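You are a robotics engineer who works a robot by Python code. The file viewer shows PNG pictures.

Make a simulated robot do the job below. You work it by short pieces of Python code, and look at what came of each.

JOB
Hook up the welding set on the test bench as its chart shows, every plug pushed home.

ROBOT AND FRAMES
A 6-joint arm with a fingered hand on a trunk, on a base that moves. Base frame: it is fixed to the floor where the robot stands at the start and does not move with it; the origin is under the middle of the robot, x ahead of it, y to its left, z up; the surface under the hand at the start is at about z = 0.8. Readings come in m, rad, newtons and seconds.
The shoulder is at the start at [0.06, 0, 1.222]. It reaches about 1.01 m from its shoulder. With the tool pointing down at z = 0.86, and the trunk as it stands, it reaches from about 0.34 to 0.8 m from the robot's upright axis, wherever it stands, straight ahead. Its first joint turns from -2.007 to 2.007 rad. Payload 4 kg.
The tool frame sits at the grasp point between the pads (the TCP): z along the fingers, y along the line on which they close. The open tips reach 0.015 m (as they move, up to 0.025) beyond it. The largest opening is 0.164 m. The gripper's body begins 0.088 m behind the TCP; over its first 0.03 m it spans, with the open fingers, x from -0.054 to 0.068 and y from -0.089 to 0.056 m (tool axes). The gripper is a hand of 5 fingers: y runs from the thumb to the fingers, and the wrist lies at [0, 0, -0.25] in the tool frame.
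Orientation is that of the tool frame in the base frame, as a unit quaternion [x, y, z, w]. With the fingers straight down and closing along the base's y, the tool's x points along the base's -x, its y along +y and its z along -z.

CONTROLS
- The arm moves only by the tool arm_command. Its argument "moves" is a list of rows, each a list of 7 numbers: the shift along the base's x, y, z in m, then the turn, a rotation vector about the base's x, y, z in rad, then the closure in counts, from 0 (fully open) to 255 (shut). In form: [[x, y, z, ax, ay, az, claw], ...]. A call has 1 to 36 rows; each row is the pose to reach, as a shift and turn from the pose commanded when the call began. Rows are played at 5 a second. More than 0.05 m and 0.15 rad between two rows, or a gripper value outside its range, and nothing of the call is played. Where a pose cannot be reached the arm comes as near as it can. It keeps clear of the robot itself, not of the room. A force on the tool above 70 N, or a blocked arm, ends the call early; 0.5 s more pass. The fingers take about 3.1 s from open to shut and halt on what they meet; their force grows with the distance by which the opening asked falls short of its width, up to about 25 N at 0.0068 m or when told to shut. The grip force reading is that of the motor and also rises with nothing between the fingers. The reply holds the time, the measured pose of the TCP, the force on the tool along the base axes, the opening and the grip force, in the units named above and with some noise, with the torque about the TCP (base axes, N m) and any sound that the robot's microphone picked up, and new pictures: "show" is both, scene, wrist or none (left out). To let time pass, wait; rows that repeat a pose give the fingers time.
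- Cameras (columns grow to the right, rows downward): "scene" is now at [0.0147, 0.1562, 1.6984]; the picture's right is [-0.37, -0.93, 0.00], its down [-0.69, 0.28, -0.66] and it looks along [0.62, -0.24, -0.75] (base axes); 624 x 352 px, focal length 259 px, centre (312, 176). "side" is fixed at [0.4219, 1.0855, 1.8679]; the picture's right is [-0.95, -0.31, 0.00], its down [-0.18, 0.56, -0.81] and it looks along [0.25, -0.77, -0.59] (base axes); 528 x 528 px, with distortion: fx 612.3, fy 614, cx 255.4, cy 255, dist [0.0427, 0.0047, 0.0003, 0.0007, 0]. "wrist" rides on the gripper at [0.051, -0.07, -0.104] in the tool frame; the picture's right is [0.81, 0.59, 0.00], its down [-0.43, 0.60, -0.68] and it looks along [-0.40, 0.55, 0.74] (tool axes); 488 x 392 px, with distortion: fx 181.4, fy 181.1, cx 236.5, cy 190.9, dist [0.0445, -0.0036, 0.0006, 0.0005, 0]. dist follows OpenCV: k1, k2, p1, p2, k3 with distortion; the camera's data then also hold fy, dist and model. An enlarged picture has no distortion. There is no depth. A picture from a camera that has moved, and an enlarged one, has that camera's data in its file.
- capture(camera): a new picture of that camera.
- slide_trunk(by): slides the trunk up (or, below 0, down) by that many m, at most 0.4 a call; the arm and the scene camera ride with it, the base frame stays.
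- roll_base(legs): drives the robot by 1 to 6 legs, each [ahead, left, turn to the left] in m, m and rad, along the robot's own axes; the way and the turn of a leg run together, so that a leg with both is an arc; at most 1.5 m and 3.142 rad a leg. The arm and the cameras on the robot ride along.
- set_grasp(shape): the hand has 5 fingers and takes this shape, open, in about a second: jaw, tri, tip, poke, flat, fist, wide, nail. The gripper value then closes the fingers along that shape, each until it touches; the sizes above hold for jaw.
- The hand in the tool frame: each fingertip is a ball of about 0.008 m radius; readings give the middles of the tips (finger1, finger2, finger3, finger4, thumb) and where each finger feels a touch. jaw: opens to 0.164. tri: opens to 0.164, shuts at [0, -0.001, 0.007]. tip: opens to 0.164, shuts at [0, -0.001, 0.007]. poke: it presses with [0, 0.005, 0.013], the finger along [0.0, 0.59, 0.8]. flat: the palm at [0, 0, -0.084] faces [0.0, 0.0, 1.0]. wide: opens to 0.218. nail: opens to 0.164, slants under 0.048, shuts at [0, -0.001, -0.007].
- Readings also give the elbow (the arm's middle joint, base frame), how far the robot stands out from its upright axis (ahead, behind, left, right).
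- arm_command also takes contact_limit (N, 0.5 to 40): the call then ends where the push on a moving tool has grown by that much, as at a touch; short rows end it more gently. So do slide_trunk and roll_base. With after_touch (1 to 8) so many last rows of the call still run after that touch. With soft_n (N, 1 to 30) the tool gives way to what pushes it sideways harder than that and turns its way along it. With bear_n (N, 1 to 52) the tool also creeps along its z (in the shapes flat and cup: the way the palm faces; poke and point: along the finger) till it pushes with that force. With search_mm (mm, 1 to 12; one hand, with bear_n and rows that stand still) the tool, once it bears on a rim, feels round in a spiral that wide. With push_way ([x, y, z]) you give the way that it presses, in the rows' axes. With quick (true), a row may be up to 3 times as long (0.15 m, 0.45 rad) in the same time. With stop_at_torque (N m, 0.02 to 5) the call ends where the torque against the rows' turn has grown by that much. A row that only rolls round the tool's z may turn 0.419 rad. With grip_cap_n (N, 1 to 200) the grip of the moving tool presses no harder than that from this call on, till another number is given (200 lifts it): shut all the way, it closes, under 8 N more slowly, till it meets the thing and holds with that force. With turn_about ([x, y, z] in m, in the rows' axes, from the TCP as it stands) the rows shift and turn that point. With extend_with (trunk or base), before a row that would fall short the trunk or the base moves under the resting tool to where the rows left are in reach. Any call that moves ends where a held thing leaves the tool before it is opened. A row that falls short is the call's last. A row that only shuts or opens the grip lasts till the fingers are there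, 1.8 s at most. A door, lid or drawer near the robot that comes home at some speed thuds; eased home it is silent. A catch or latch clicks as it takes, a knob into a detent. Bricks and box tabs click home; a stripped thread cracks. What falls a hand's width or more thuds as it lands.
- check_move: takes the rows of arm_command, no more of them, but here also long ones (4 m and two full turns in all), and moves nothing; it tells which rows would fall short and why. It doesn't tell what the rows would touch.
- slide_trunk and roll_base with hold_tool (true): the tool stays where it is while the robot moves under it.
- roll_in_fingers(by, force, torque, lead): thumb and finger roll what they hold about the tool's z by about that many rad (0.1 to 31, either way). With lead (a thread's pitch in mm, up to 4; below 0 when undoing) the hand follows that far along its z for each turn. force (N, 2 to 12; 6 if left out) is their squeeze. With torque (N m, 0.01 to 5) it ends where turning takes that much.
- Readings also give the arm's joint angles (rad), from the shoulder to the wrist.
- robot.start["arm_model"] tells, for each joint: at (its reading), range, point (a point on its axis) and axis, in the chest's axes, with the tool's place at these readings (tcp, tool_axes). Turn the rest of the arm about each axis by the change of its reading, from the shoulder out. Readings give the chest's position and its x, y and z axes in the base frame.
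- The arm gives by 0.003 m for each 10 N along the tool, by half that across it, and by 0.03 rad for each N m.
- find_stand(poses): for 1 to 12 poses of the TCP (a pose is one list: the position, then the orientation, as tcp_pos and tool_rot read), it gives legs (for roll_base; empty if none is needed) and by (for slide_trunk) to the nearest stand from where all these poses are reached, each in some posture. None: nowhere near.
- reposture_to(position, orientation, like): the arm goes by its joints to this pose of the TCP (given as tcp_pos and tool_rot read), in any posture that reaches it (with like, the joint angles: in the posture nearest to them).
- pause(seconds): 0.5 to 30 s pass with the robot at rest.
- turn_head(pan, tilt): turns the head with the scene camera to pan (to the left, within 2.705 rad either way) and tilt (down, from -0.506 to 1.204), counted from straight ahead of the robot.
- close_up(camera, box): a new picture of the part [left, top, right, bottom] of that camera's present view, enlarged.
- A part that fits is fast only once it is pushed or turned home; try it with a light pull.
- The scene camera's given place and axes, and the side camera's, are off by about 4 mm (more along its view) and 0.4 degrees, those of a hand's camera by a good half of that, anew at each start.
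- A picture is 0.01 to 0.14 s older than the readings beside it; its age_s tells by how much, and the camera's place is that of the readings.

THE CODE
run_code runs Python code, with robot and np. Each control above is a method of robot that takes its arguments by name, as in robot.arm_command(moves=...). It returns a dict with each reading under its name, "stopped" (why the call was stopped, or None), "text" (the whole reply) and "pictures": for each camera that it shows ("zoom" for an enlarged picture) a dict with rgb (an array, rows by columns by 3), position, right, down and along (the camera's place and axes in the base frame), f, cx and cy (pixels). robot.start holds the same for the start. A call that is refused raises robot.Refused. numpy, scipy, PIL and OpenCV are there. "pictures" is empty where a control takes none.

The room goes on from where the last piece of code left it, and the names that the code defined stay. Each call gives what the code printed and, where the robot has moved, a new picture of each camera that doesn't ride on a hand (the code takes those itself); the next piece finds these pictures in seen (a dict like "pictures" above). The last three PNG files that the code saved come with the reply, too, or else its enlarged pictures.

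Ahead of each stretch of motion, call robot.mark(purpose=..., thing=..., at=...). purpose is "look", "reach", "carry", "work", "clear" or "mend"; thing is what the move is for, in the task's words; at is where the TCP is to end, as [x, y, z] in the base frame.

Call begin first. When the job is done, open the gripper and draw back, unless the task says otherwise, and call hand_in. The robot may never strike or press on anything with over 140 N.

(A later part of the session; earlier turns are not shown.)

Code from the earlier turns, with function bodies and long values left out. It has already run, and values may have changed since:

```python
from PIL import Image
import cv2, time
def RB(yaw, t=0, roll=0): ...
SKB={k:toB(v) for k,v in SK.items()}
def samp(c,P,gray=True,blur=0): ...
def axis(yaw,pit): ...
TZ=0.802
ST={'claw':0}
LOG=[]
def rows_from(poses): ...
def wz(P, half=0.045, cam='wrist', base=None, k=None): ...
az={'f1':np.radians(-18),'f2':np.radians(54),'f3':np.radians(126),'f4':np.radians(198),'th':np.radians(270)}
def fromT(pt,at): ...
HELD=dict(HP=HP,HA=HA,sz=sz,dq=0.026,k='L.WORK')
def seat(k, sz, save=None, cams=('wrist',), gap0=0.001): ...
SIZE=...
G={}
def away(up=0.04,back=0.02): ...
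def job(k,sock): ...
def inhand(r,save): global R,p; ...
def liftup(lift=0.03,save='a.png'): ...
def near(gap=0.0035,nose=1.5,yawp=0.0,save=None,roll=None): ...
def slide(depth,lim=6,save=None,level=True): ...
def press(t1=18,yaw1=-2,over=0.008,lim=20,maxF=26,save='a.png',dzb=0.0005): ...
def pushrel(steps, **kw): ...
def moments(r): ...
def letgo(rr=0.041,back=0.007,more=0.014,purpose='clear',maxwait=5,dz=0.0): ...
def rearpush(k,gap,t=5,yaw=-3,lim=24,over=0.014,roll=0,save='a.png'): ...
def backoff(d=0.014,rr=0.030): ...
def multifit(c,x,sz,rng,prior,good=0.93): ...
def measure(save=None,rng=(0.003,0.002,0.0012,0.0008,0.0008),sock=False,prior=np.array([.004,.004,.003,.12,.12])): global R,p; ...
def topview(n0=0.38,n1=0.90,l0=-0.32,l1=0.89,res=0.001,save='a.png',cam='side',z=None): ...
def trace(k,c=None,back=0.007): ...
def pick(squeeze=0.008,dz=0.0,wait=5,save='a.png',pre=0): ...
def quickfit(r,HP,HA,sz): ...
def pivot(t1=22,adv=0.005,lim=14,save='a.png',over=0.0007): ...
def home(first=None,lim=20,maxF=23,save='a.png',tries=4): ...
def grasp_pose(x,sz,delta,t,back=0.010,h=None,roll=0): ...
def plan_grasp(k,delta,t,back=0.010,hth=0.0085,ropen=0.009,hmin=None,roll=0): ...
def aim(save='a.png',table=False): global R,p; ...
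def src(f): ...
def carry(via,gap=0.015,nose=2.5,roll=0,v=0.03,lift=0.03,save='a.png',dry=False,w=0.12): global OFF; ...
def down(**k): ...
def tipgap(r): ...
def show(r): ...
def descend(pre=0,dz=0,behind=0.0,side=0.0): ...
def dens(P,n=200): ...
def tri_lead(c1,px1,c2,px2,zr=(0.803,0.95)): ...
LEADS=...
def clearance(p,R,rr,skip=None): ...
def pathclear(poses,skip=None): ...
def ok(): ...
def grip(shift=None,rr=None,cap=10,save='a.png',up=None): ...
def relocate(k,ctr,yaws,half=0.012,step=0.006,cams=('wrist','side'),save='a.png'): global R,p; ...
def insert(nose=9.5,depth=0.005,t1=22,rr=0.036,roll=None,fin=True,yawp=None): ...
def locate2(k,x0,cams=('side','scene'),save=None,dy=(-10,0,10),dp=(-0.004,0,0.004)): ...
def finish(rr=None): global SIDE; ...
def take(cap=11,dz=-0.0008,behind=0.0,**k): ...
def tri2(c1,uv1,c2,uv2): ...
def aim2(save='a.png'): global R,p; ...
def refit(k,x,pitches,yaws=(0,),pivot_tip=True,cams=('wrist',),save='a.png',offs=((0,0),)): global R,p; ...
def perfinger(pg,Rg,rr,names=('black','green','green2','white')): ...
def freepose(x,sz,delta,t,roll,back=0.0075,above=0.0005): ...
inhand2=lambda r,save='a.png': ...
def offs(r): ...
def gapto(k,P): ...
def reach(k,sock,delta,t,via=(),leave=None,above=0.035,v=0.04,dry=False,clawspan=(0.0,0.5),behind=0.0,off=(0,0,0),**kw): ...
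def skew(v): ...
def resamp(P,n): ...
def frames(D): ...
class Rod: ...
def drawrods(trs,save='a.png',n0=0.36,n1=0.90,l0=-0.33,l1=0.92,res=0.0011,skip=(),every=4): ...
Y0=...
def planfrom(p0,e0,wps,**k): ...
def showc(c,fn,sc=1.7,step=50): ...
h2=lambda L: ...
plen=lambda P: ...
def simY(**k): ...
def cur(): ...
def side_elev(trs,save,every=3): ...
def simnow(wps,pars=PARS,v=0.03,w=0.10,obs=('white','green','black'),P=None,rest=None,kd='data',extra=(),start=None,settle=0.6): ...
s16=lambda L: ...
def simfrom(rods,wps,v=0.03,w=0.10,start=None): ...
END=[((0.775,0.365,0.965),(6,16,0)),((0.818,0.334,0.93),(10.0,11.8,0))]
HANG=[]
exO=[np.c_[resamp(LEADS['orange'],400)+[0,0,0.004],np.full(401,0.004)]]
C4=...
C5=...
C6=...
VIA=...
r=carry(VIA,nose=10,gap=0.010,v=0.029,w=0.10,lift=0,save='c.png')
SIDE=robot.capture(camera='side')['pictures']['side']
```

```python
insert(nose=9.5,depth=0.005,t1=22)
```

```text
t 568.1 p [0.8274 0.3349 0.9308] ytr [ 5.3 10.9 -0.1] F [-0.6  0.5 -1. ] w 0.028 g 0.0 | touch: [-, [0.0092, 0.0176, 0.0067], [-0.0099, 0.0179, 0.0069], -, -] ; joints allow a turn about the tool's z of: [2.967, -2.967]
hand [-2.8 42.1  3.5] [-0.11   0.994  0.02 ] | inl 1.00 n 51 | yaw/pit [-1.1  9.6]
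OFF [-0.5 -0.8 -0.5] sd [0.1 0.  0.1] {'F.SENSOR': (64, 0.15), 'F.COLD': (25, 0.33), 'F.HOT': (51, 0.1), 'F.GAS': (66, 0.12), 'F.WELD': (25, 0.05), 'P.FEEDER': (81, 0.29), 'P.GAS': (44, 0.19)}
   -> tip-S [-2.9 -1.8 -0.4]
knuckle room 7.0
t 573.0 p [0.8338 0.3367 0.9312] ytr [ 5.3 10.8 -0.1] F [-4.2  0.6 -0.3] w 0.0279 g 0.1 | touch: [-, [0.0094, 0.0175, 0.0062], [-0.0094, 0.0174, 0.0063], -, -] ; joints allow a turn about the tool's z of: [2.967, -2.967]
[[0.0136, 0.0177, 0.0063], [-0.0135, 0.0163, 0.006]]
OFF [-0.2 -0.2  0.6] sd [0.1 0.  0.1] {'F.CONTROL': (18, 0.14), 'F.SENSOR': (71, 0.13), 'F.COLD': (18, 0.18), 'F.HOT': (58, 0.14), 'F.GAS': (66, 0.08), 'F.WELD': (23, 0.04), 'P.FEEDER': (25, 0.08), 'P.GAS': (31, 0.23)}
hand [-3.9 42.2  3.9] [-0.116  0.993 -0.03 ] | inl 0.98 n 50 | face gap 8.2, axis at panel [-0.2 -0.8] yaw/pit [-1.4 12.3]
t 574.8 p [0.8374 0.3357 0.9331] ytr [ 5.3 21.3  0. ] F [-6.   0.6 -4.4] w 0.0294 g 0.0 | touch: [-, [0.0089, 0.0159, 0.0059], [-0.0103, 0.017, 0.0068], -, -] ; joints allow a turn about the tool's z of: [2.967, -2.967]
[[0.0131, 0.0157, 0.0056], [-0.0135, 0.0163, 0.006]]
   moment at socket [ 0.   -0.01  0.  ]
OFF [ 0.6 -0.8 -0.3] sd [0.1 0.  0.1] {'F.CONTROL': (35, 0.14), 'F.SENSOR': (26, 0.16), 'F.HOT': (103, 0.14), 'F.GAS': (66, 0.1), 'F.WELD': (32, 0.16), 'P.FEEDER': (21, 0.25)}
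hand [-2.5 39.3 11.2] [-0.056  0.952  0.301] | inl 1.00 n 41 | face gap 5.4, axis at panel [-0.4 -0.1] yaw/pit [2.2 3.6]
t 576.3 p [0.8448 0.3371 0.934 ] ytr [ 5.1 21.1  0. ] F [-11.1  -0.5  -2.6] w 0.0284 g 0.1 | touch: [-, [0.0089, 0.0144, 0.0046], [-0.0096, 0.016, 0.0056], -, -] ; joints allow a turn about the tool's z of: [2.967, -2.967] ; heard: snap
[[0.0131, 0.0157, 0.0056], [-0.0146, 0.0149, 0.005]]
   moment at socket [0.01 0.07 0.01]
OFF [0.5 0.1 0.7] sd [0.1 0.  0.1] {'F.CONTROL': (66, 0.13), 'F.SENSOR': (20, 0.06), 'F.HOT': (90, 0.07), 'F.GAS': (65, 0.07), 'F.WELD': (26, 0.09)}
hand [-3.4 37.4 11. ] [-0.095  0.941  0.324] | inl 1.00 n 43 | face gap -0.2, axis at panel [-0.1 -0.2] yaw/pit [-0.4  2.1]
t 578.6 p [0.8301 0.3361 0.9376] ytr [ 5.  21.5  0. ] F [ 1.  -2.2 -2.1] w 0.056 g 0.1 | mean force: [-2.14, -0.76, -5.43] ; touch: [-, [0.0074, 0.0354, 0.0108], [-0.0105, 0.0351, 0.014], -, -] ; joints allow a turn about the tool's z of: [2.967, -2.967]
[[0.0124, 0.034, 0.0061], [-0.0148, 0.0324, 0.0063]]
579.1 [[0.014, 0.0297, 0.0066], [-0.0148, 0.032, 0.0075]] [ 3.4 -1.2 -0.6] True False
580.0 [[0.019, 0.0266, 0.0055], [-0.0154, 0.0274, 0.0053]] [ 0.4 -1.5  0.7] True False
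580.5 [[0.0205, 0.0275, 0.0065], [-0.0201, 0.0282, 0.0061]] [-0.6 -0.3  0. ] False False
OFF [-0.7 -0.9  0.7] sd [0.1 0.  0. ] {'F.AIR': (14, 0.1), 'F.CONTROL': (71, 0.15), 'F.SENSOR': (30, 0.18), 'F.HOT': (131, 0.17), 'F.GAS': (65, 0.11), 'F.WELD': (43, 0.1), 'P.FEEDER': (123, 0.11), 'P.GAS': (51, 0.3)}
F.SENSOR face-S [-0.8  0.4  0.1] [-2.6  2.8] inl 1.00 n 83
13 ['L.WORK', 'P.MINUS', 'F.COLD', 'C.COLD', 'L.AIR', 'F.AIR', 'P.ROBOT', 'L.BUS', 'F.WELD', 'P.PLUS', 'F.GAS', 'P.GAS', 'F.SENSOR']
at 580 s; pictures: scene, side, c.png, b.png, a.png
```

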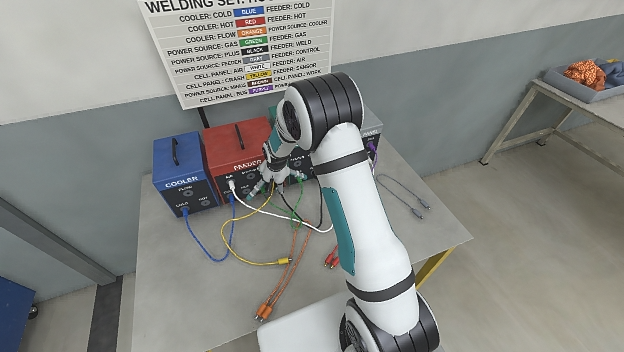

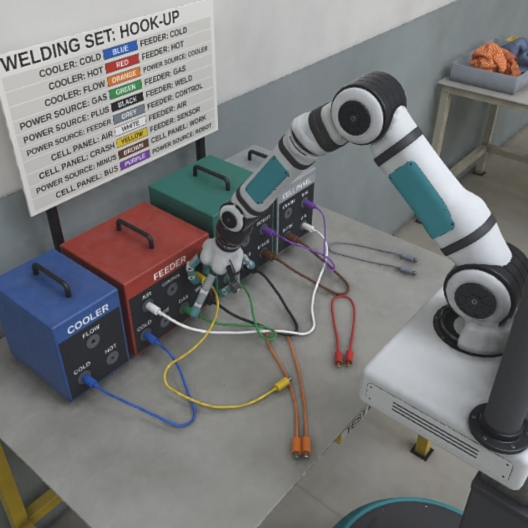

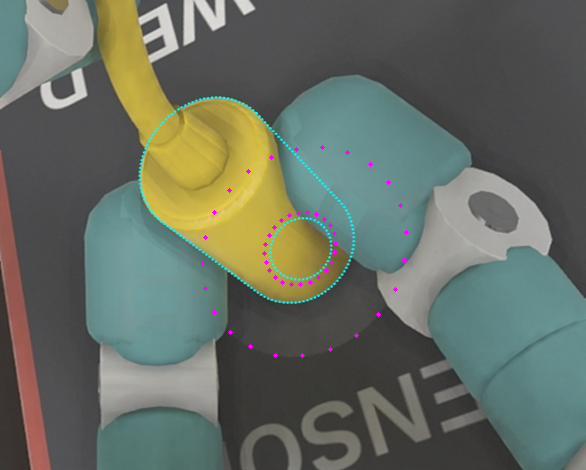

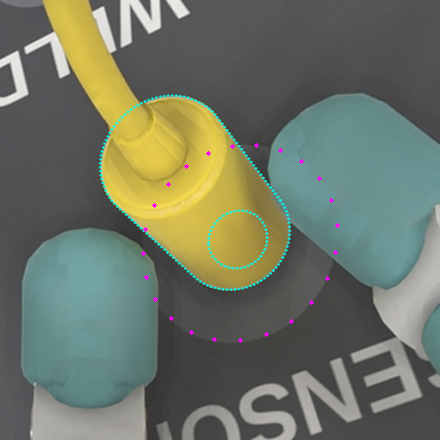

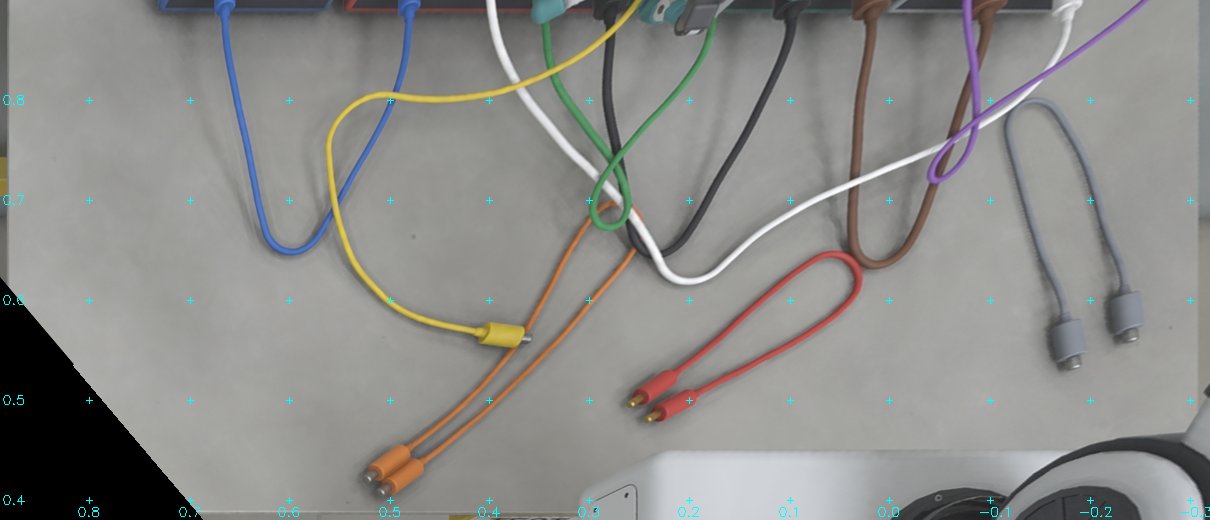

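```python
im=locate2('yellow2',[0.563,0.368,-97]); trace('yellow2')
c1=wz(np.array([0.56,0.39,0.807]),0.06,'side',base=SIDE)
def rect(c,n0,n1,l0,l1,z,res=0.0002,grid=0.01):
    N,L_=np.meshgrid(np.arange(n1,n0,-res),np.arange(l1,l0,-res),indexing='ij'); im=np.nan_to_num(samp(c,np.stack([N,L_,0*N+z],-1),False)).clip(0,255); im=(255*(im/255)**0.8).astype(np.uint8).copy()
    for n in np.arange(np.ceil(n0/grid)*grid,n1,grid):
        for l in np.arange(np.ceil(l0/grid)*grid,l1,grid): cv2.drawMarker(im,(int((l1-l)/res),int((n1-n)/res)),(0,255,255),cv2.MARKER_CROSS,3,1)
        cv2.putText(im,'%.2f'%n,(2,int((n1-n)/res)+4),0,0.38,(0,255,255),1)
    for l in np.arange(np.ceil(l0/grid)*grid,l1,grid): cv2.putText(im,'%.2f'%l,(int((l1-l)/res)-14,im.shape[0]-4),0,0.38,(0,255,255),1)
    return im
def drawtips(im,n1,l1,res,pg,eg,rr,col=(255,0,255),fs=('f2','f3','th')):
    for f_ in fs:
        q=pg+RB(*eg)@np.array([rr*np.cos(az[f_]),rr*np.sin(az[f_]),0.007]); cv2.circle(im,(int((l1-q[1])/res),int((n1-q[0])/res)),int(0.008/res),col,1,cv2.LINE_AA)
I=rect(c1,0.51,0.61,0.34,0.47,TZ+0.0025)
for dl,col in((11,(255,0,255)),(-11,(0,0,255))):
    pg,eg=plan_grasp('yellow2',dl,0,back=0.008,ropen=0.007); drawtips(I,0.61,0.47,0.0002,pg,eg,G['ro'],col)
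Image.fromarray(I).save('a.png')
```

```text
yellow2 [0.5613 0.3749 0.8121] [-97.7  -0.1] inl 0.94 n 239
lead offset (left +) behind Q: {22: 1.0, 32: 2.4, 42: 3.9, 52: 5.8, 62: 8.2, 72: 11.2, 82: 14.2}
grasp [0.5636 0.4237 0.8173] [-86.7   0.    0. ] h 8.5 rc 27.3 thumb at -10.8
grasp [0.572  0.4226 0.8173] [-108.7    0.     0. ] h 8.5 rc 27.3 thumb at 10.8
at 580 s; pictures: a.png
```

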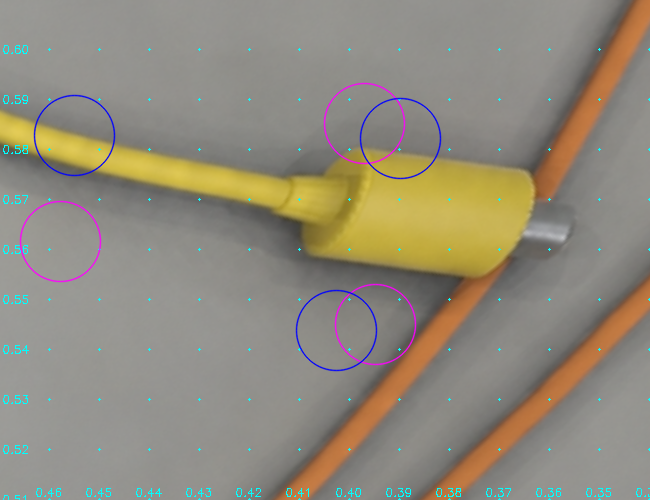

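```python
LEADS['yellow']=dens([(0.849,.338,.937),(0.815,.342,.932),(0.785,.365,.912),(0.768,.41,.885),(0.772,.47,.86),(0.783,.52,.847),(0.775,.565,.838),(0.74,.585,.827),(0.68,.572,.818),(0.62,.54,.807),(0.585,.48,.806),(0.572,.44,.808)],150)
LV=[(ST['p']+[-0.005,0,0.024],(5.3,21.5,0)),(ST['p']+[-0.05,0.012,0.06],(0,15,0))]
VIA=[((0.64,0.405,0.965),(-55,3,0))]
r=reach('yellow2','L.CRASH',9,0,via=VIA,leave=LV,back=0.0075,ropen=0.007,behind=0.003)
```

```text
grasp [0.5645 0.4241 0.8173] [-88.7   0.    0. ] h 8.5 rc 27.2 thumb at -8.8
17 {'table': (34, 14), 'orange': (35, 14), 'yellow': (29, 14)} at grasp {'table': (-1, 0), 'orange': (7, 0), 'yellow': (2, 0)}
t 584.5 p [0.5618 0.428  0.852 ] ytr [-88.6  -0.    0. ] F [-0.   0.5  0.1] w 0.0538 g 0.0 | joints allow a turn about the tool's z of: [1.047, -4.887]
[[0.0199, 0.0278, 0.0057], [-0.0192, 0.0273, 0.0077]]
aim yellow2 d [-1.3 -0.5 -0.7] [-0.6 -1.6] inl 0.96 n 89 track [-3.2 -0.1 -1.2] [ 0.  0. -0.]
at 584 s; pictures: scene, side, a.png
```

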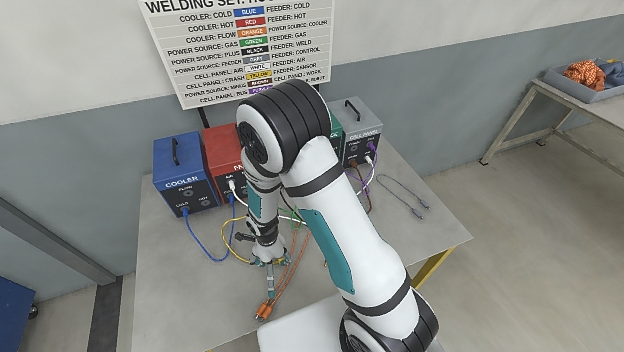

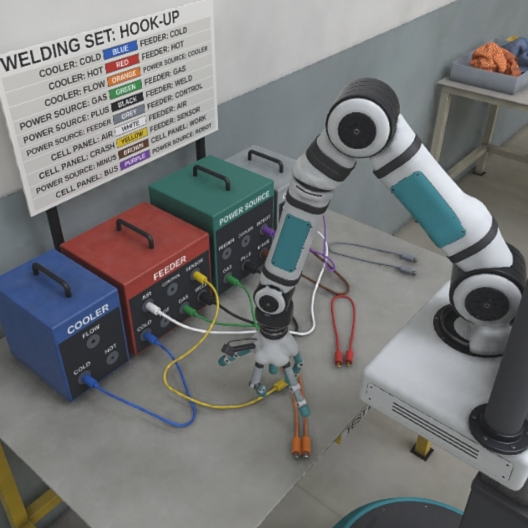

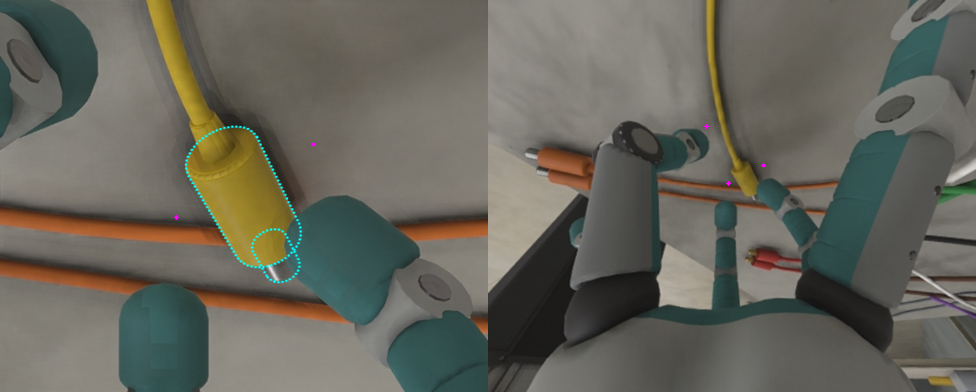

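```python
r=take(dz=-0.001,behind=0.003); print(offs(r))
```

```text
t 586.8 p [0.5635 0.4243 0.8158] ytr [-89.1   0.   -0.1] F [-0.4 -0.5  1. ] w 0.0538 g 0.0 | joints allow a turn about the tool's z of: [1.047, -4.887]
[[0.0199, 0.0278, 0.0057], [-0.0192, 0.0273, 0.0077]]
aim yellow2 d [-1.8 -0.5 -0.5] [-3.4 -0.7] inl 1.00 n 94 track [-1.   1.8 -1.9] [ 0.2  0.  -0. ]
corr tool [ 1.3  2.1 -2.1] yaw err -3.0 face [-5.6 50.9  3.7]
t 587.6 p [0.5654 0.4211 0.8161] ytr [-89.1   0.   -0.2] F [-0.  -0.8 -0.5] w 0.0538 g 0.0 | joints allow a turn about the tool's z of: [1.047, -4.887]
aim yellow2 d [ 2.  -1.4 -0.4] [-0.2  0.1] inl 0.99 n 95 track [ 0.6  0.1 -2.8] [ 0.2 -0.   0. ]
corr tool [ 0.4 -0.3 -2.5]
   590.6 g 0.0 w 0.0272 gap 32.3 [[95.9, -30.7, 0.4], [16.3, 15.8, 7.1], [-16.0, 14.3, 6.5], [-0.4, -19.1, 5.4]] [0, 1, 1, 0, 0] [-0.4  0.5 -0.1]
   591.5 g 0.1 w 0.027 gap 30.3 [[112.1, -37.4, -9.9], [15.6, 19.2, 8.6], [-14.7, 20.2, 7.9], [-0.5, -22.2, 6.8]] [0, 1, 1, 0, 0] [ 0.3 -0.8  1.1]
   592.5 g 0.0 w 0.0285 gap 29.7 [[112.1, -37.4, -9.9], [14.7, 19.1, 6.9], [-15.0, 19.3, 7.3], [-0.5, -22.2, 6.8]] [0, 1, 1, 0, 0] [ 0.2 -1.4  1.2]
hand [-4.2 43.3  4.4] [-0.178  0.984  0.031] | inl 0.90 n 72 | yaw/pit [-99.3  -1.7]
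dq 24.5 Q [ 0.1 19.2  3.7]
axis below tips -3.4 tips from rear [ 7.9 13.4]
[1.4 1.3]
at 593 s; pictures: scene, side, a.png
```

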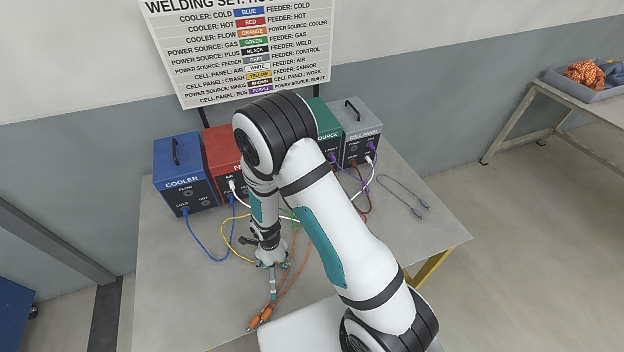

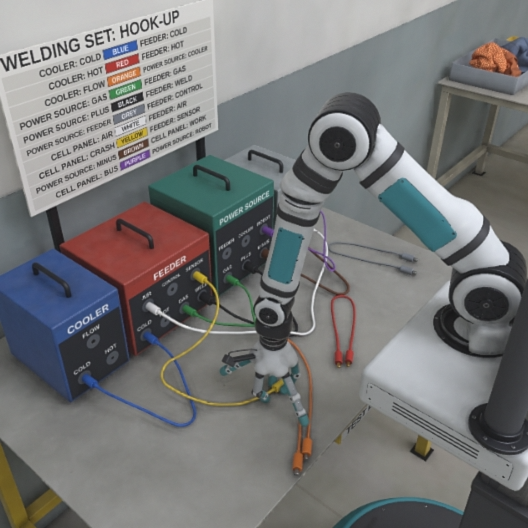

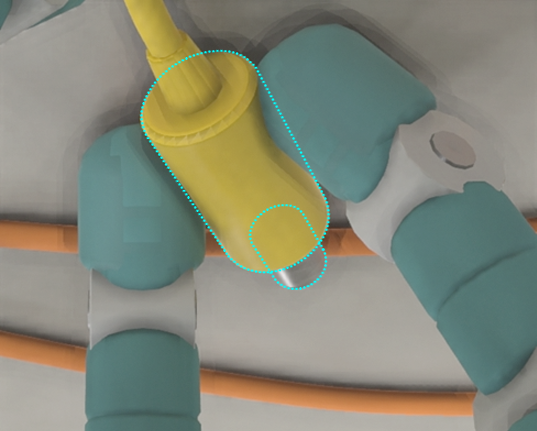

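```python
SIDE=robot.capture(camera='side')['pictures']['side']; topview(0.36,0.72,0.2,0.68,0.0005,save='a.png'); print(LOG[-1]['fingertips'])
```

```text
[[0.1121, -0.0374, -0.0099], [0.0147, 0.0191, 0.0069], [-0.015, 0.0193, 0.0073], [-0.1128, -0.0356, -0.0112], [-0.0005, -0.0222, 0.0068]]
at 593 s; pictures: a.png
```

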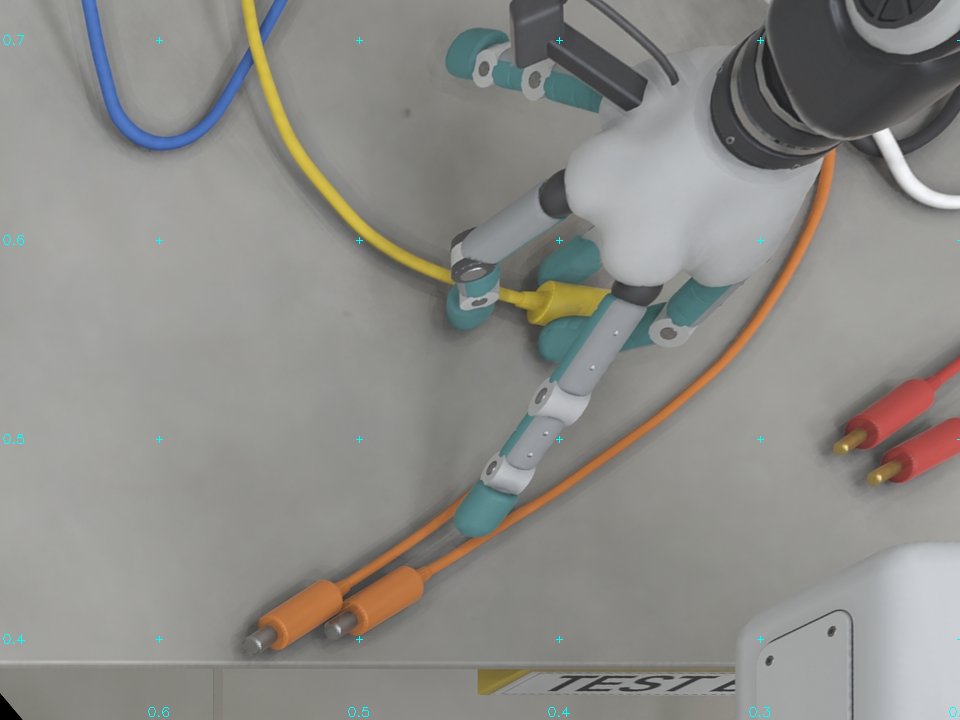

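```python
_c0=Rod.contacts
def _step(s,x0,R0,h=0.025,it=5):
    if getattr(s,'pin',None) is not None:
        # the far plug sits in a socket: very heavy points pulled to their place
        s.m=s.m.copy(); s.m[-5:]=300.; s.P[-5:]=s.pin; s.V[-5:]=np.array([0,0,9.81])*h/0.97
    Rod._step0(s,x0,R0,h,it)
if not hasattr(Rod,'_step0'): Rod._step0=Rod.step
Rod.step=_step
PAR0=dict(Lg=0.13,mp=0.65,mu=0.22,tau=0.15)
x=fromT(HELD['HP'],HELD['HA'])
PY=np.vstack([x[:3],x[:3]-axis(*x[3:])*0.035,LEADS['yellow'][::-1][4:],SKB['F.SENSOR']-[0.001,0,0]]); print(plen(PY))
def simpin(P,rest,kd,wps,obs,par=PAR0,v=0.028,w=0.1,start=None,extra=()):
    p0,e0=cur() if start is None else start; path=planfrom(p0,e0,[(np.array(a,float),e) for a,e in wps],v=v,w=w)
    rod=Rod(P,kd,rest=rest,**par); rod.setobs(obs,extra); rod.pin=rod.P[-5:].copy(); return rod.run(path,None,None),path
P0=ST['p'].copy()
VIA=[(P0+[0.002,0,0.04],(-89,0,0)),((0.60,0.36,0.97),(-80,8,0)),((0.66,0.17,1.05),(-50,15,0)),((0.73,-0.01,1.01),(-5,14,0)),((0.785,-0.043,0.95),(9,12,0))]
tr,path=simpin(PY,Y0[::-1],'data',VIA+[((0.818,-0.044,0.93),(10,11,0))],('white','green','black','blue','purple','orange'))
print(np.round(tr[:,5:28,2].min(1),3)); drawrods([tr],'a.png',skip=('yellow',),every=2); side_elev([tr],'b.png',every=2)
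carry(VIA,nose=10,gap=0.010,v=0.028,w=0.10,lift=0,dry=True)
```

```text
0.6835827387210669
[0.805 0.805 0.804 0.804 0.804 0.804 0.804 0.804 0.804 0.804 0.804 0.805 0.804 0.804 0.804 0.804 0.804 0.805 0.804 0.804 0.805 0.808 0.809 0.809 0.805 0.805
 0.805 0.804 0.804 0.804 0.804 0.804 0.804]
29 end [ 0.8185 -0.0437  0.9302] [10.4 12.   0. ] {'unit': (15, 25), 'plugs': (30, 25), 'purple': (17, 25)}
at 593 s; pictures: scene, side, a.png, b.png
```

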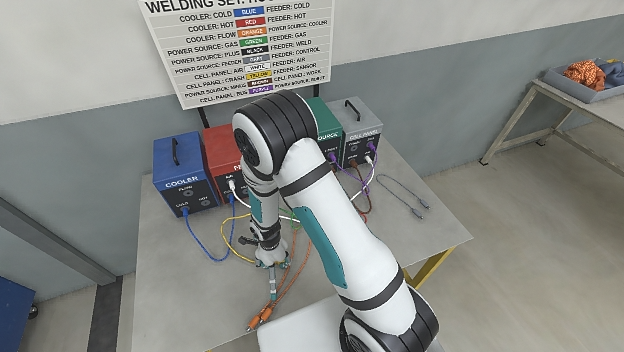

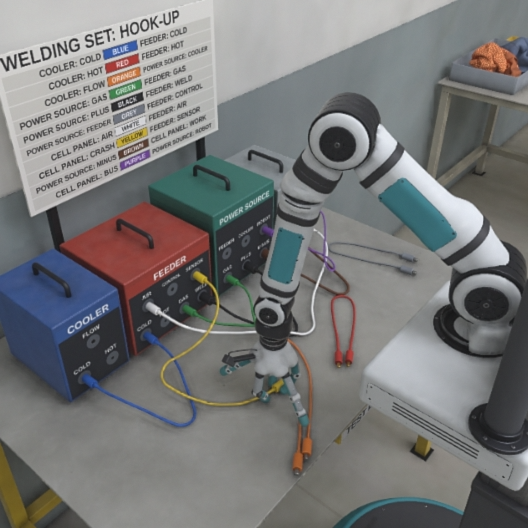

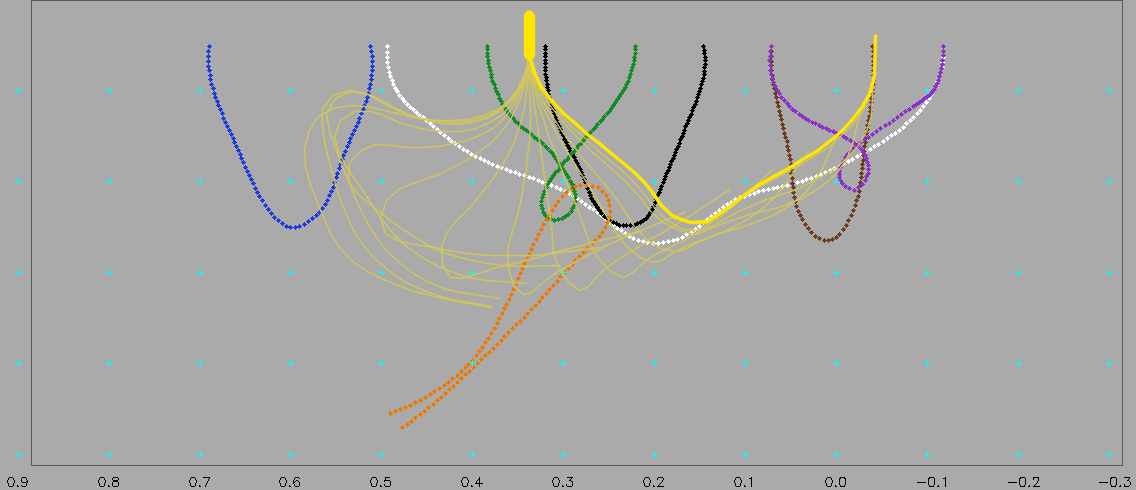

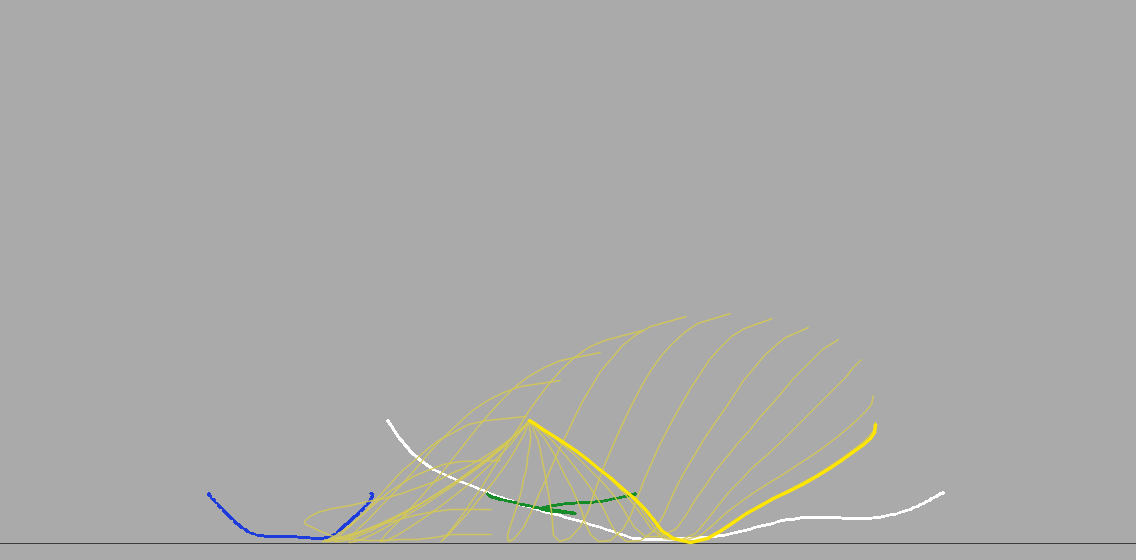

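```python
VIA=[(P0+[0.002,0,0.04],(-89,0,0)),((0.60,0.41,1.02),(-82,12,0)),((0.65,0.32,1.18),(-62,26,0)),((0.70,0.12,1.19),(-30,26,0)),((0.75,-0.02,1.04),(2,17,0)),((0.787,-0.043,0.955),(9,12,0))]
tr,path=simpin(PY,Y0[::-1],'data',VIA+[((0.818,-0.044,0.93),(10,11,0))],('white','green','black','blue','purple','orange'),v=0.03,w=0.11)
print([(round(X[5+X[5:28,2].argmin(),1],2),round(X[5:28,2].min(),3)) for X in tr[::2]]); drawrods([tr],'a.png',skip=('yellow',),every=2); side_elev([tr],'b.png',every=2)
carry(VIA,nose=10,gap=0.010,v=0.03,w=0.11,lift=0,dry=True)
```

```text
[(np.float64(0.52), np.float64(0.805)), (np.float64(0.57), np.float64(0.804)), (np.float64(0.56), np.float64(0.804)), (np.float64(0.55), np.float64(0.804)), (np.float64(0.54), np.float64(0.803)), (np.float64(0.48), np.float64(0.804)), (np.float64(0.43), np.float64(0.839)), (np.float64(0.41), np.float64(0.887)), (np.float64(0.36), np.float64(0.906)), (np.float64(0.3), np.float64(0.91)), (np.float64(0.25), np.float64(0.909)), (np.float64(0.21), np.float64(0.908)), (np.float64(0.17), np.float64(0.889)), (np.float64(0.16), np.float64(0.858)), (np.float64(0.16), np.float64(0.83)), (np.float64(0.15), np.float64(0.804)), (np.float64(0.16), np.float64(0.803)), (np.float64(0.16), np.float64(0.804)), (np.float64(0.16), np.float64(0.804)), (np.float64(0.16), np.float64(0.804))]
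35 end [ 0.8185 -0.0437  0.9302] [10.4 12.   0. ] {'unit': (15, 31), 'plugs': (30, 31), 'purple': (17, 31)}
at 593 s; pictures: scene, side, a.png, b.png
```

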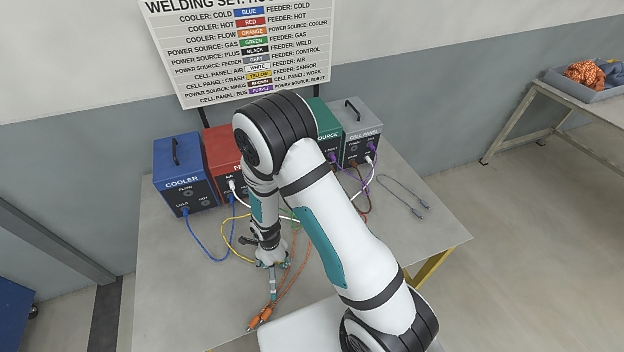

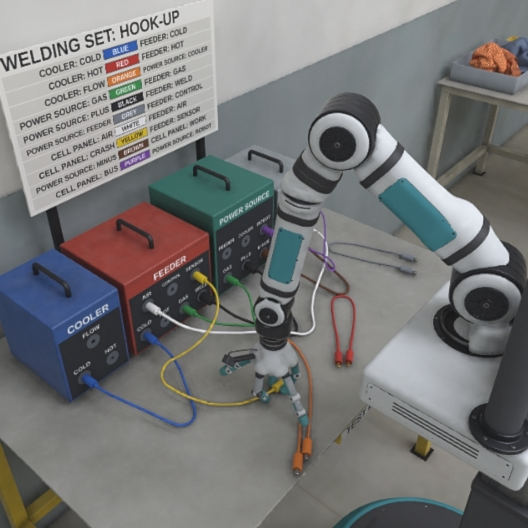

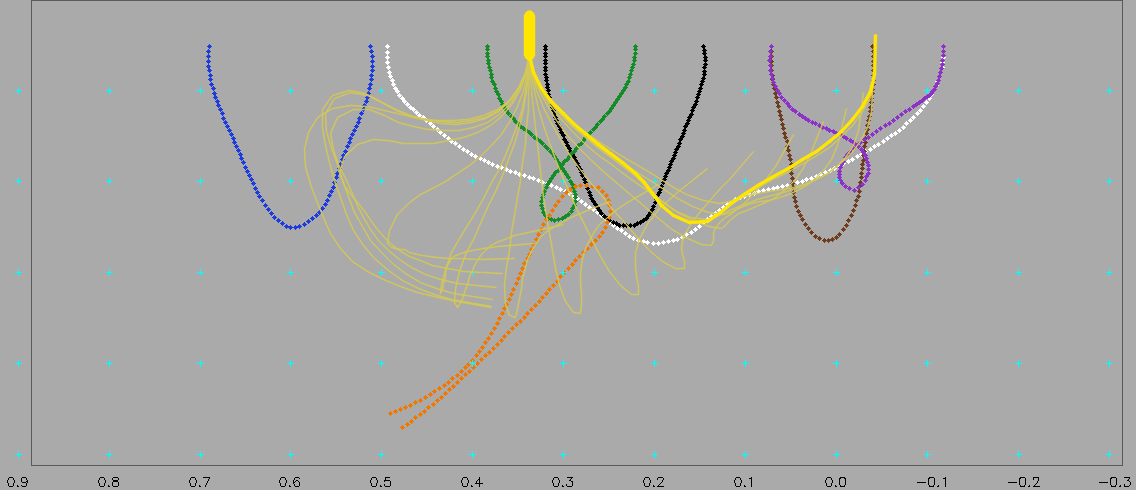

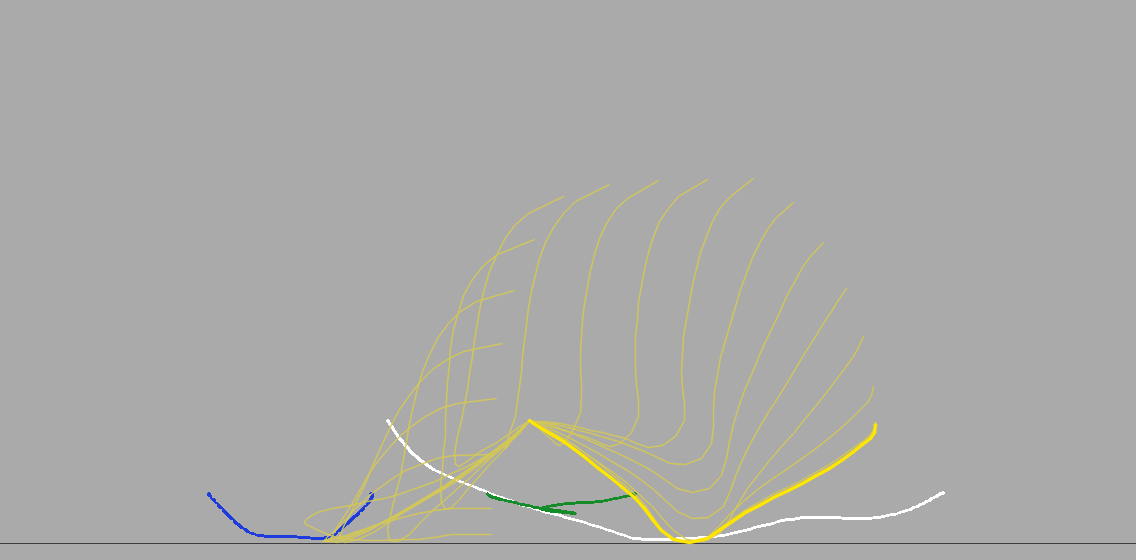

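```python
VIA=[(P0+[0.002,0,0.04],(-89,0,0)),((0.60,0.41,1.01),(-82,12,0)),((0.65,0.32,1.14),(-62,24,0)),((0.70,0.12,1.14),(-30,24,0)),((0.75,-0.02,1.025),(2,17,0)),((0.787,-0.043,0.955),(9,12,0))]
r=carry(VIA,nose=10,gap=0.010,v=0.028,w=0.10,lift=0,save='c.png'); print(offs(r))
SIDE=robot.capture(camera='side')['pictures']['side']; topview(save='a.png')
```

```text
34 end [ 0.8185 -0.0437  0.9302] [10.4 12.   0. ] {'unit': (15, 30), 'plugs': (30, 30), 'purple': (17, 30)}
t 601.2 p [ 0.8171 -0.0441  0.9278] ytr [10.4 12.2  0. ] F [0.8 0.5 0.5] w 0.0271 g 0.0 | touch: [-, [0.0104, 0.0169, 0.0067], [-0.01, 0.0183, 0.0073], -, -] ; joints allow a turn about the tool's z of: [3.84, -2.094]
[[0.014, 0.0179, 0.0069], [-0.0138, 0.0181, 0.0073]]
hand [-3.9 43.1  4.6] [-0.144  0.989  0.021] | inl 0.95 n 44 | yaw/pit [ 1.9 10.8]
OFF [ 0.8  0.4 -0.7] sd [0.1 0.  0.1] {'P.MINUS': (32, 0.09), 'L.CRASH': (76, 0.14), 'L.BUS': (56, 0.07), 'L.WORK': (19, 0.07), 'L.AIR': (60, 0.1)}
   -> tip-S [-11.9   0.7  -3. ]
dq 25.4
[-0.2  0. ]
at 601 s; pictures: scene, side, c.png, a.png
```

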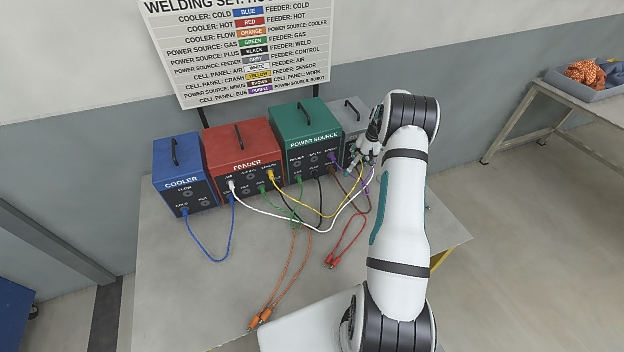

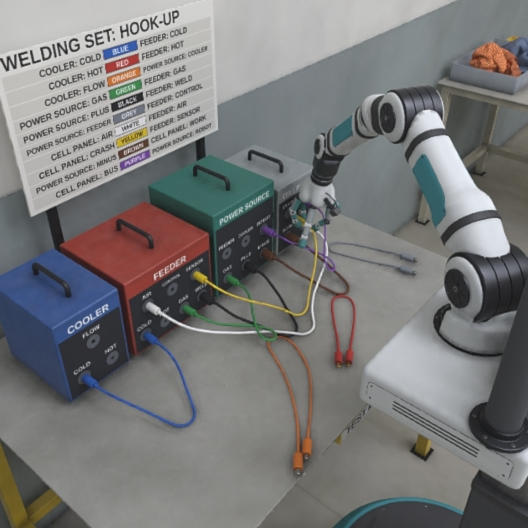

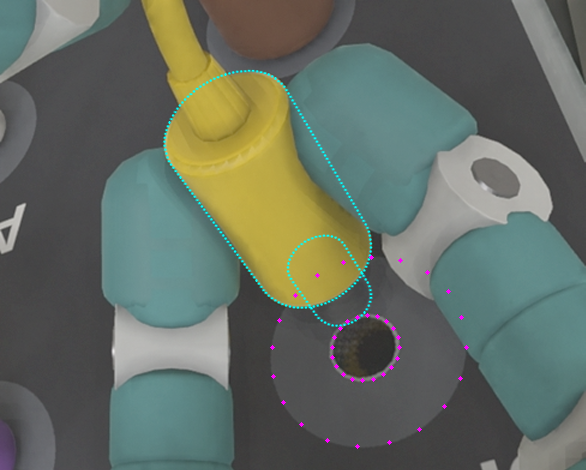

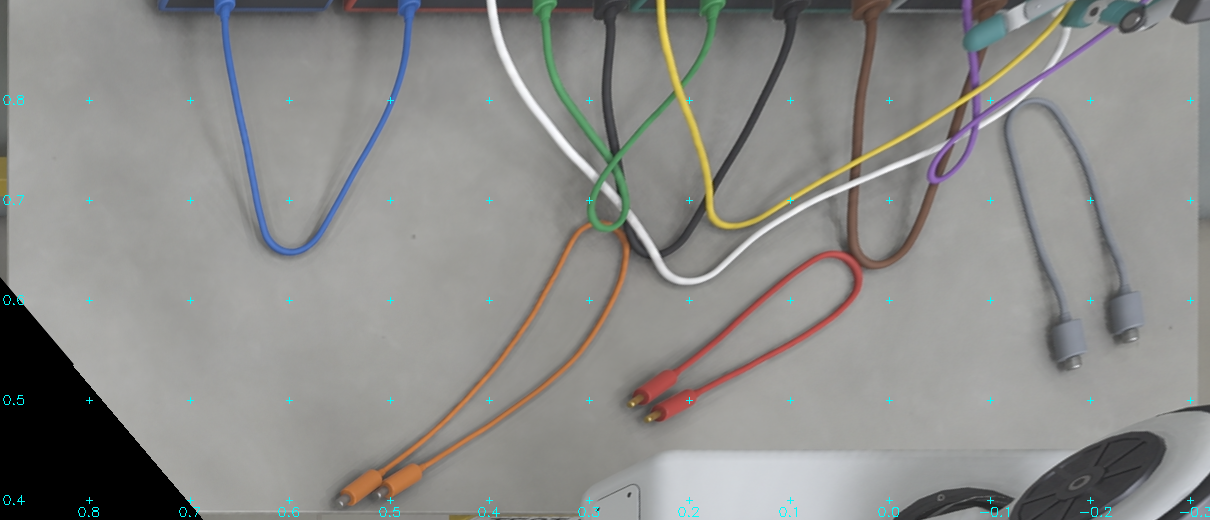

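```python
insert(nose=9.5,depth=0.005,t1=22)
```

```text
t 602.2 p [ 0.8268 -0.0436  0.9332] ytr [ 7.8 10.7 -0.2] F [-0.6 -1.  -0.3] w 0.0281 g 0.0 | touch: [-, [0.0099, 0.0177, 0.007], [-0.0089, 0.0183, 0.0071], -, -] ; joints allow a turn about the tool's z of: [3.665, -2.094]
hand [-3.6 42.4  4.3] [-0.148  0.987  0.057] | inl 0.95 n 44 | yaw/pit [-0.5  7.4]
OFF [-0.9  0.1 -0.4] sd [0.1 0.  0.1] {'P.PLUS': (14, 0.17), 'P.MINUS': (29, 0.06), 'L.CRASH': (39, 0.18), 'L.BUS': (64, 0.09), 'L.WORK': (39, 0.04), 'L.AIR': (51, 0.12)}
   -> tip-S [-2.4 -0.4  0.8]
knuckle room 7.0
t 603.6 p [ 0.8327 -0.041   0.9333] ytr [ 7.8 10.7 -0.3] F [-2.8 -2.  -0.2] w 0.0286 g 0.1 | touch: [-, [0.0092, 0.0167, 0.0066], [-0.0101, 0.0177, 0.0058], -, -] ; joints allow a turn about the tool's z of: [3.665, -2.094]
[[0.0144, 0.0172, 0.006], [-0.0138, 0.0167, 0.0056]]
OFF [ 0.4 -0.7 -0.6] sd [0.1 0.  0.1] {'P.PLUS': (16, 0.29), 'P.MINUS': (26, 0.06), 'L.CRASH': (64, 0.14), 'L.BUS': (47, 0.12), 'L.WORK': (38, 0.06), 'L.AIR': (47, 0.11)}
hand [-4.7 42.5  4.7] [-0.159  0.987  0.027] | inl 1.00 n 49 | face gap 8.5, axis at panel [-0.2 -0.5] yaw/pit [-1.4  9. ]
t 605.3 p [ 0.8373 -0.0412  0.9347] ytr [ 7.9 21.7  0.3] F [-5.1  1.4 -4.7] w 0.0279 g 0.1 | touch: [-, [0.0092, 0.0138, 0.0049], [-0.0094, 0.0131, 0.0057], -, -] ; joints allow a turn about the tool's z of: [4.014, -1.92]
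[[0.0135, 0.0154, 0.0047], [-0.0156, 0.0141, 0.0064]]
   moment at socket [ 0.01 -0.05  0.  ]
OFF [0.9 0.1 0. ] sd [0.1 0.  0.1] {'P.MINUS': (48, 0.04), 'L.CRASH': (27, 0.11), 'L.BUS': (63, 0.08), 'L.WORK': (38, 0.04)}
hand [-4.9 37.3 11.1] [-0.143  0.933  0.331] | inl 1.00 n 47 | face gap 6.3, axis at panel [-0.1  0.2] yaw/pit [-0.3  2. ]
t 606.8 p [ 0.8461 -0.0415  0.9343] ytr [ 7.8 21.7  0.4] F [-11.9   0.3  -2.6] w 0.0278 g 0.1 | touch: [-, [0.0085, 0.0129, 0.0055], [-0.0094, 0.0132, 0.0047], -, -] ; joints allow a turn about the tool's z of: [4.014, -1.92] ; heard: snap
[[0.0127, 0.013, 0.0051], [-0.015, 0.0126, 0.005]]
   moment at socket [-0.03  0.01 -0.07]
OFF [0.4 0.6 0.5] sd [0.1 0.1 0.1] {'P.MINUS': (52, 0.16), 'L.CRASH': (23, 0.13), 'L.BUS': (58, 0.22), 'L.WORK': (36, 0.08)}
hand [-4.5 35.6 10.6] [-0.151  0.931  0.333] | inl 1.00 n 42 | face gap 0.1, axis at panel [-0.1 -0. ] yaw/pit [-0.9  2. ]
t 609.1 p [ 0.832  -0.0432  0.9362] ytr [ 7.4 22.2  0.1] F [ 0.6 -4.5 -0.9] w 0.0546 g 0.0 | mean force: [-4.98, -1.8, -3.68] ; touch: [-, [0.0089, 0.0333, 0.0086], [-0.0103, 0.0365, 0.0145], -, -] ; joints allow a turn about the tool's z of: [4.014, -1.92]
[[0.0139, 0.0338, 0.0056], [-0.0156, 0.0327, 0.0058]]
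609.6 [[0.0151, 0.0263, 0.0057], [-0.0145, 0.0341, 0.0073]] [ 0.3 -3.7  0.2] True False
610.1 [[0.017, 0.0256, 0.0053], [-0.0149, 0.0335, 0.0062]] [ 0.7 -3.3  0. ] True False
610.6 [[0.0199, 0.0281, 0.007], [-0.0167, 0.0292, 0.0052]] [-0.1 -0.3 -1. ] True False
611.1 [[0.0203, 0.0284, 0.0069], [-0.02, 0.0277, 0.0051]] [ 0.4 -0.1  0.3] False False
OFF [-0.1  0.1 -1.7] sd [0.1 0.  0.1] {'P.MINUS': (52, 0.06), 'L.CRASH': (32, 0.11), 'L.BUS': (65, 0.11), 'L.WORK': (36, 0.04), 'L.AIR': (52, 0.1)}
L.CRASH face-S [-1.1  0.4  0.3] [-2.7  1.5] inl 1.00 n 93
14 ['L.WORK', 'P.MINUS', 'F.COLD', 'C.COLD', 'L.AIR', 'F.AIR', 'P.ROBOT', 'L.BUS', 'F.WELD', 'P.PLUS', 'F.GAS', 'P.GAS', 'F.SENSOR', 'L.CRASH']
at 611 s; pictures: scene, side, c.png, b.png, a.png
```

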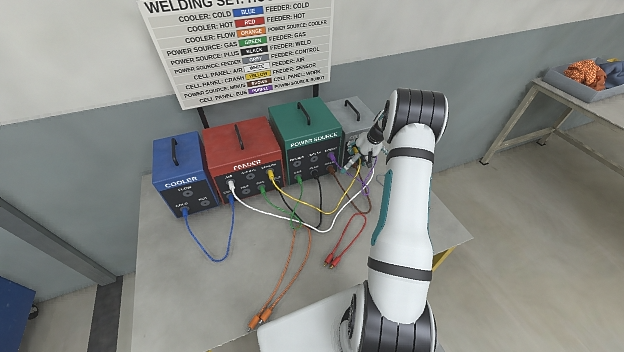

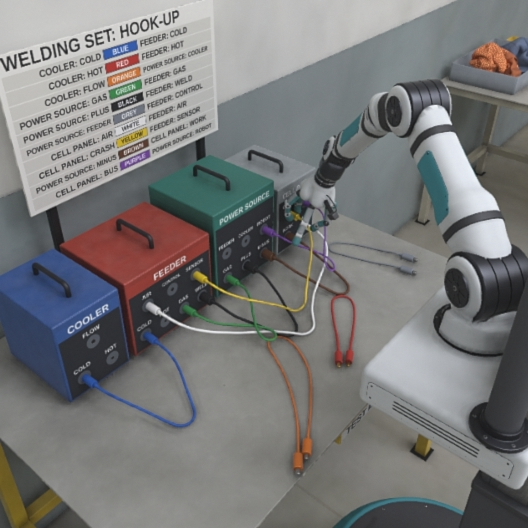

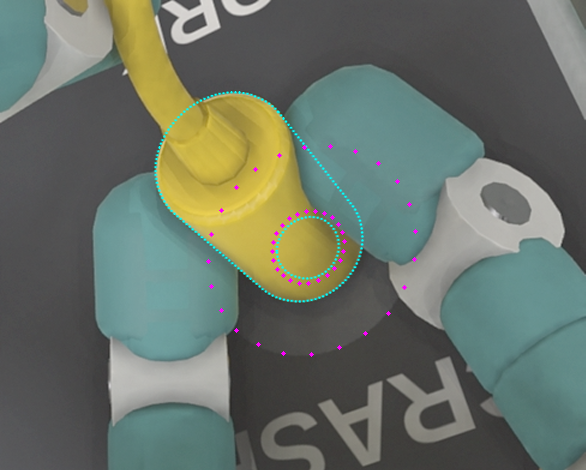

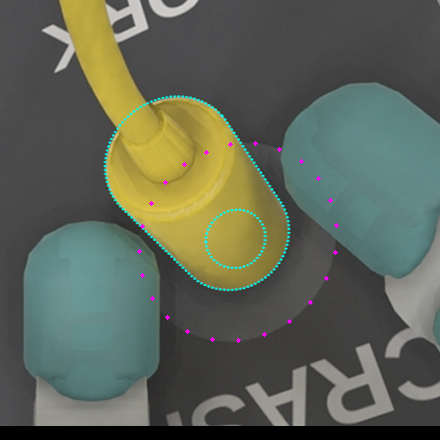

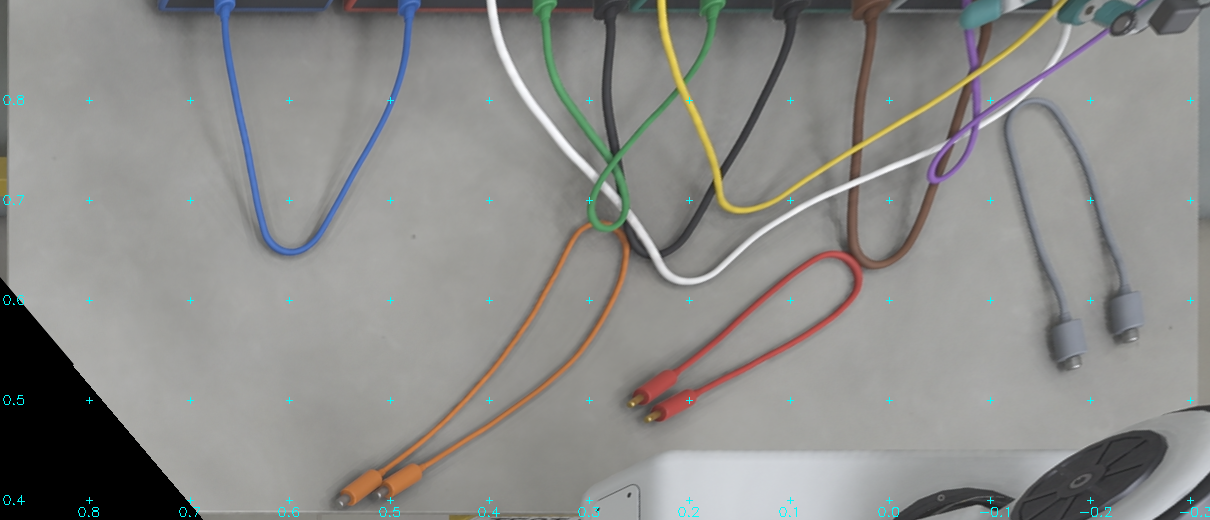

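```python
ims=[locate2('orange1',[.403,.546,122]),locate2('orange2',[.411,.503,125]),locate2('red1',[.503,.246,122]),locate2('red2',[.487,.228,118])]
Image.fromarray(np.vstack([np.hstack(ims[:2]),np.hstack(ims[2:])])).save('a.png')
for k in('orange1','orange2','red1','red2'): trace(k)
c1=wz(np.array([0.43,0.49,0.807]),0.08,'side',base=SIDE); Image.fromarray(rect(c1,0.37,0.50,0.41,0.58,TZ+0.0095)).save('b.png')
c1r=wz(np.array([0.52,0.2,0.807]),0.08,'side',base=SIDE); Image.fromarray(rect(c1r,0.46,0.58,0.12,0.28,TZ+0.0095)).save('c.png')
x=seat('L.CRASH',SIZE['data'],None,cams=('side',))
```

```text
orange1 [0.4014 0.5452 0.812 ] [126.3   0.1] inl 0.90 n 258
orange2 [0.4092 0.5068 0.8119] [121.6   0.1] inl 0.89 n 254
red1 [0.5018 0.2521 0.8114] [125.    0.2] inl 0.96 n 224
red2 [0.4858 0.2345 0.8114] [117.9   0.2] inl 0.96 n 224
lead offset (left +) behind Q: {22: -0.2, 32: -0.2, 42: -0.3, 52: -0.5, 62: -0.8, 72: -1.2, 82: -1.8}
lead offset (left +) behind Q: {22: 0.1, 32: 0.0, 42: -0.2, 52: -0.4, 62: -0.6, 72: -0.7, 82: -0.6}
lead offset (left +) behind Q: {22: -0.1, 32: -0.3, 42: -0.5, 52: -1.0, 62: -1.7, 72: -2.4, 82: -3.4}
lead offset (left +) behind Q: {22: -0.0, 32: -0.0, 42: -0.0, 52: 0.2, 62: 0.4, 72: 0.7, 82: 0.7}
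L.CRASH face-S [ 0.2  0.  -0.1] [-2.5  2.1] inl 0.91 n 34
at 611 s; pictures: a.png, b.png, c.png
```

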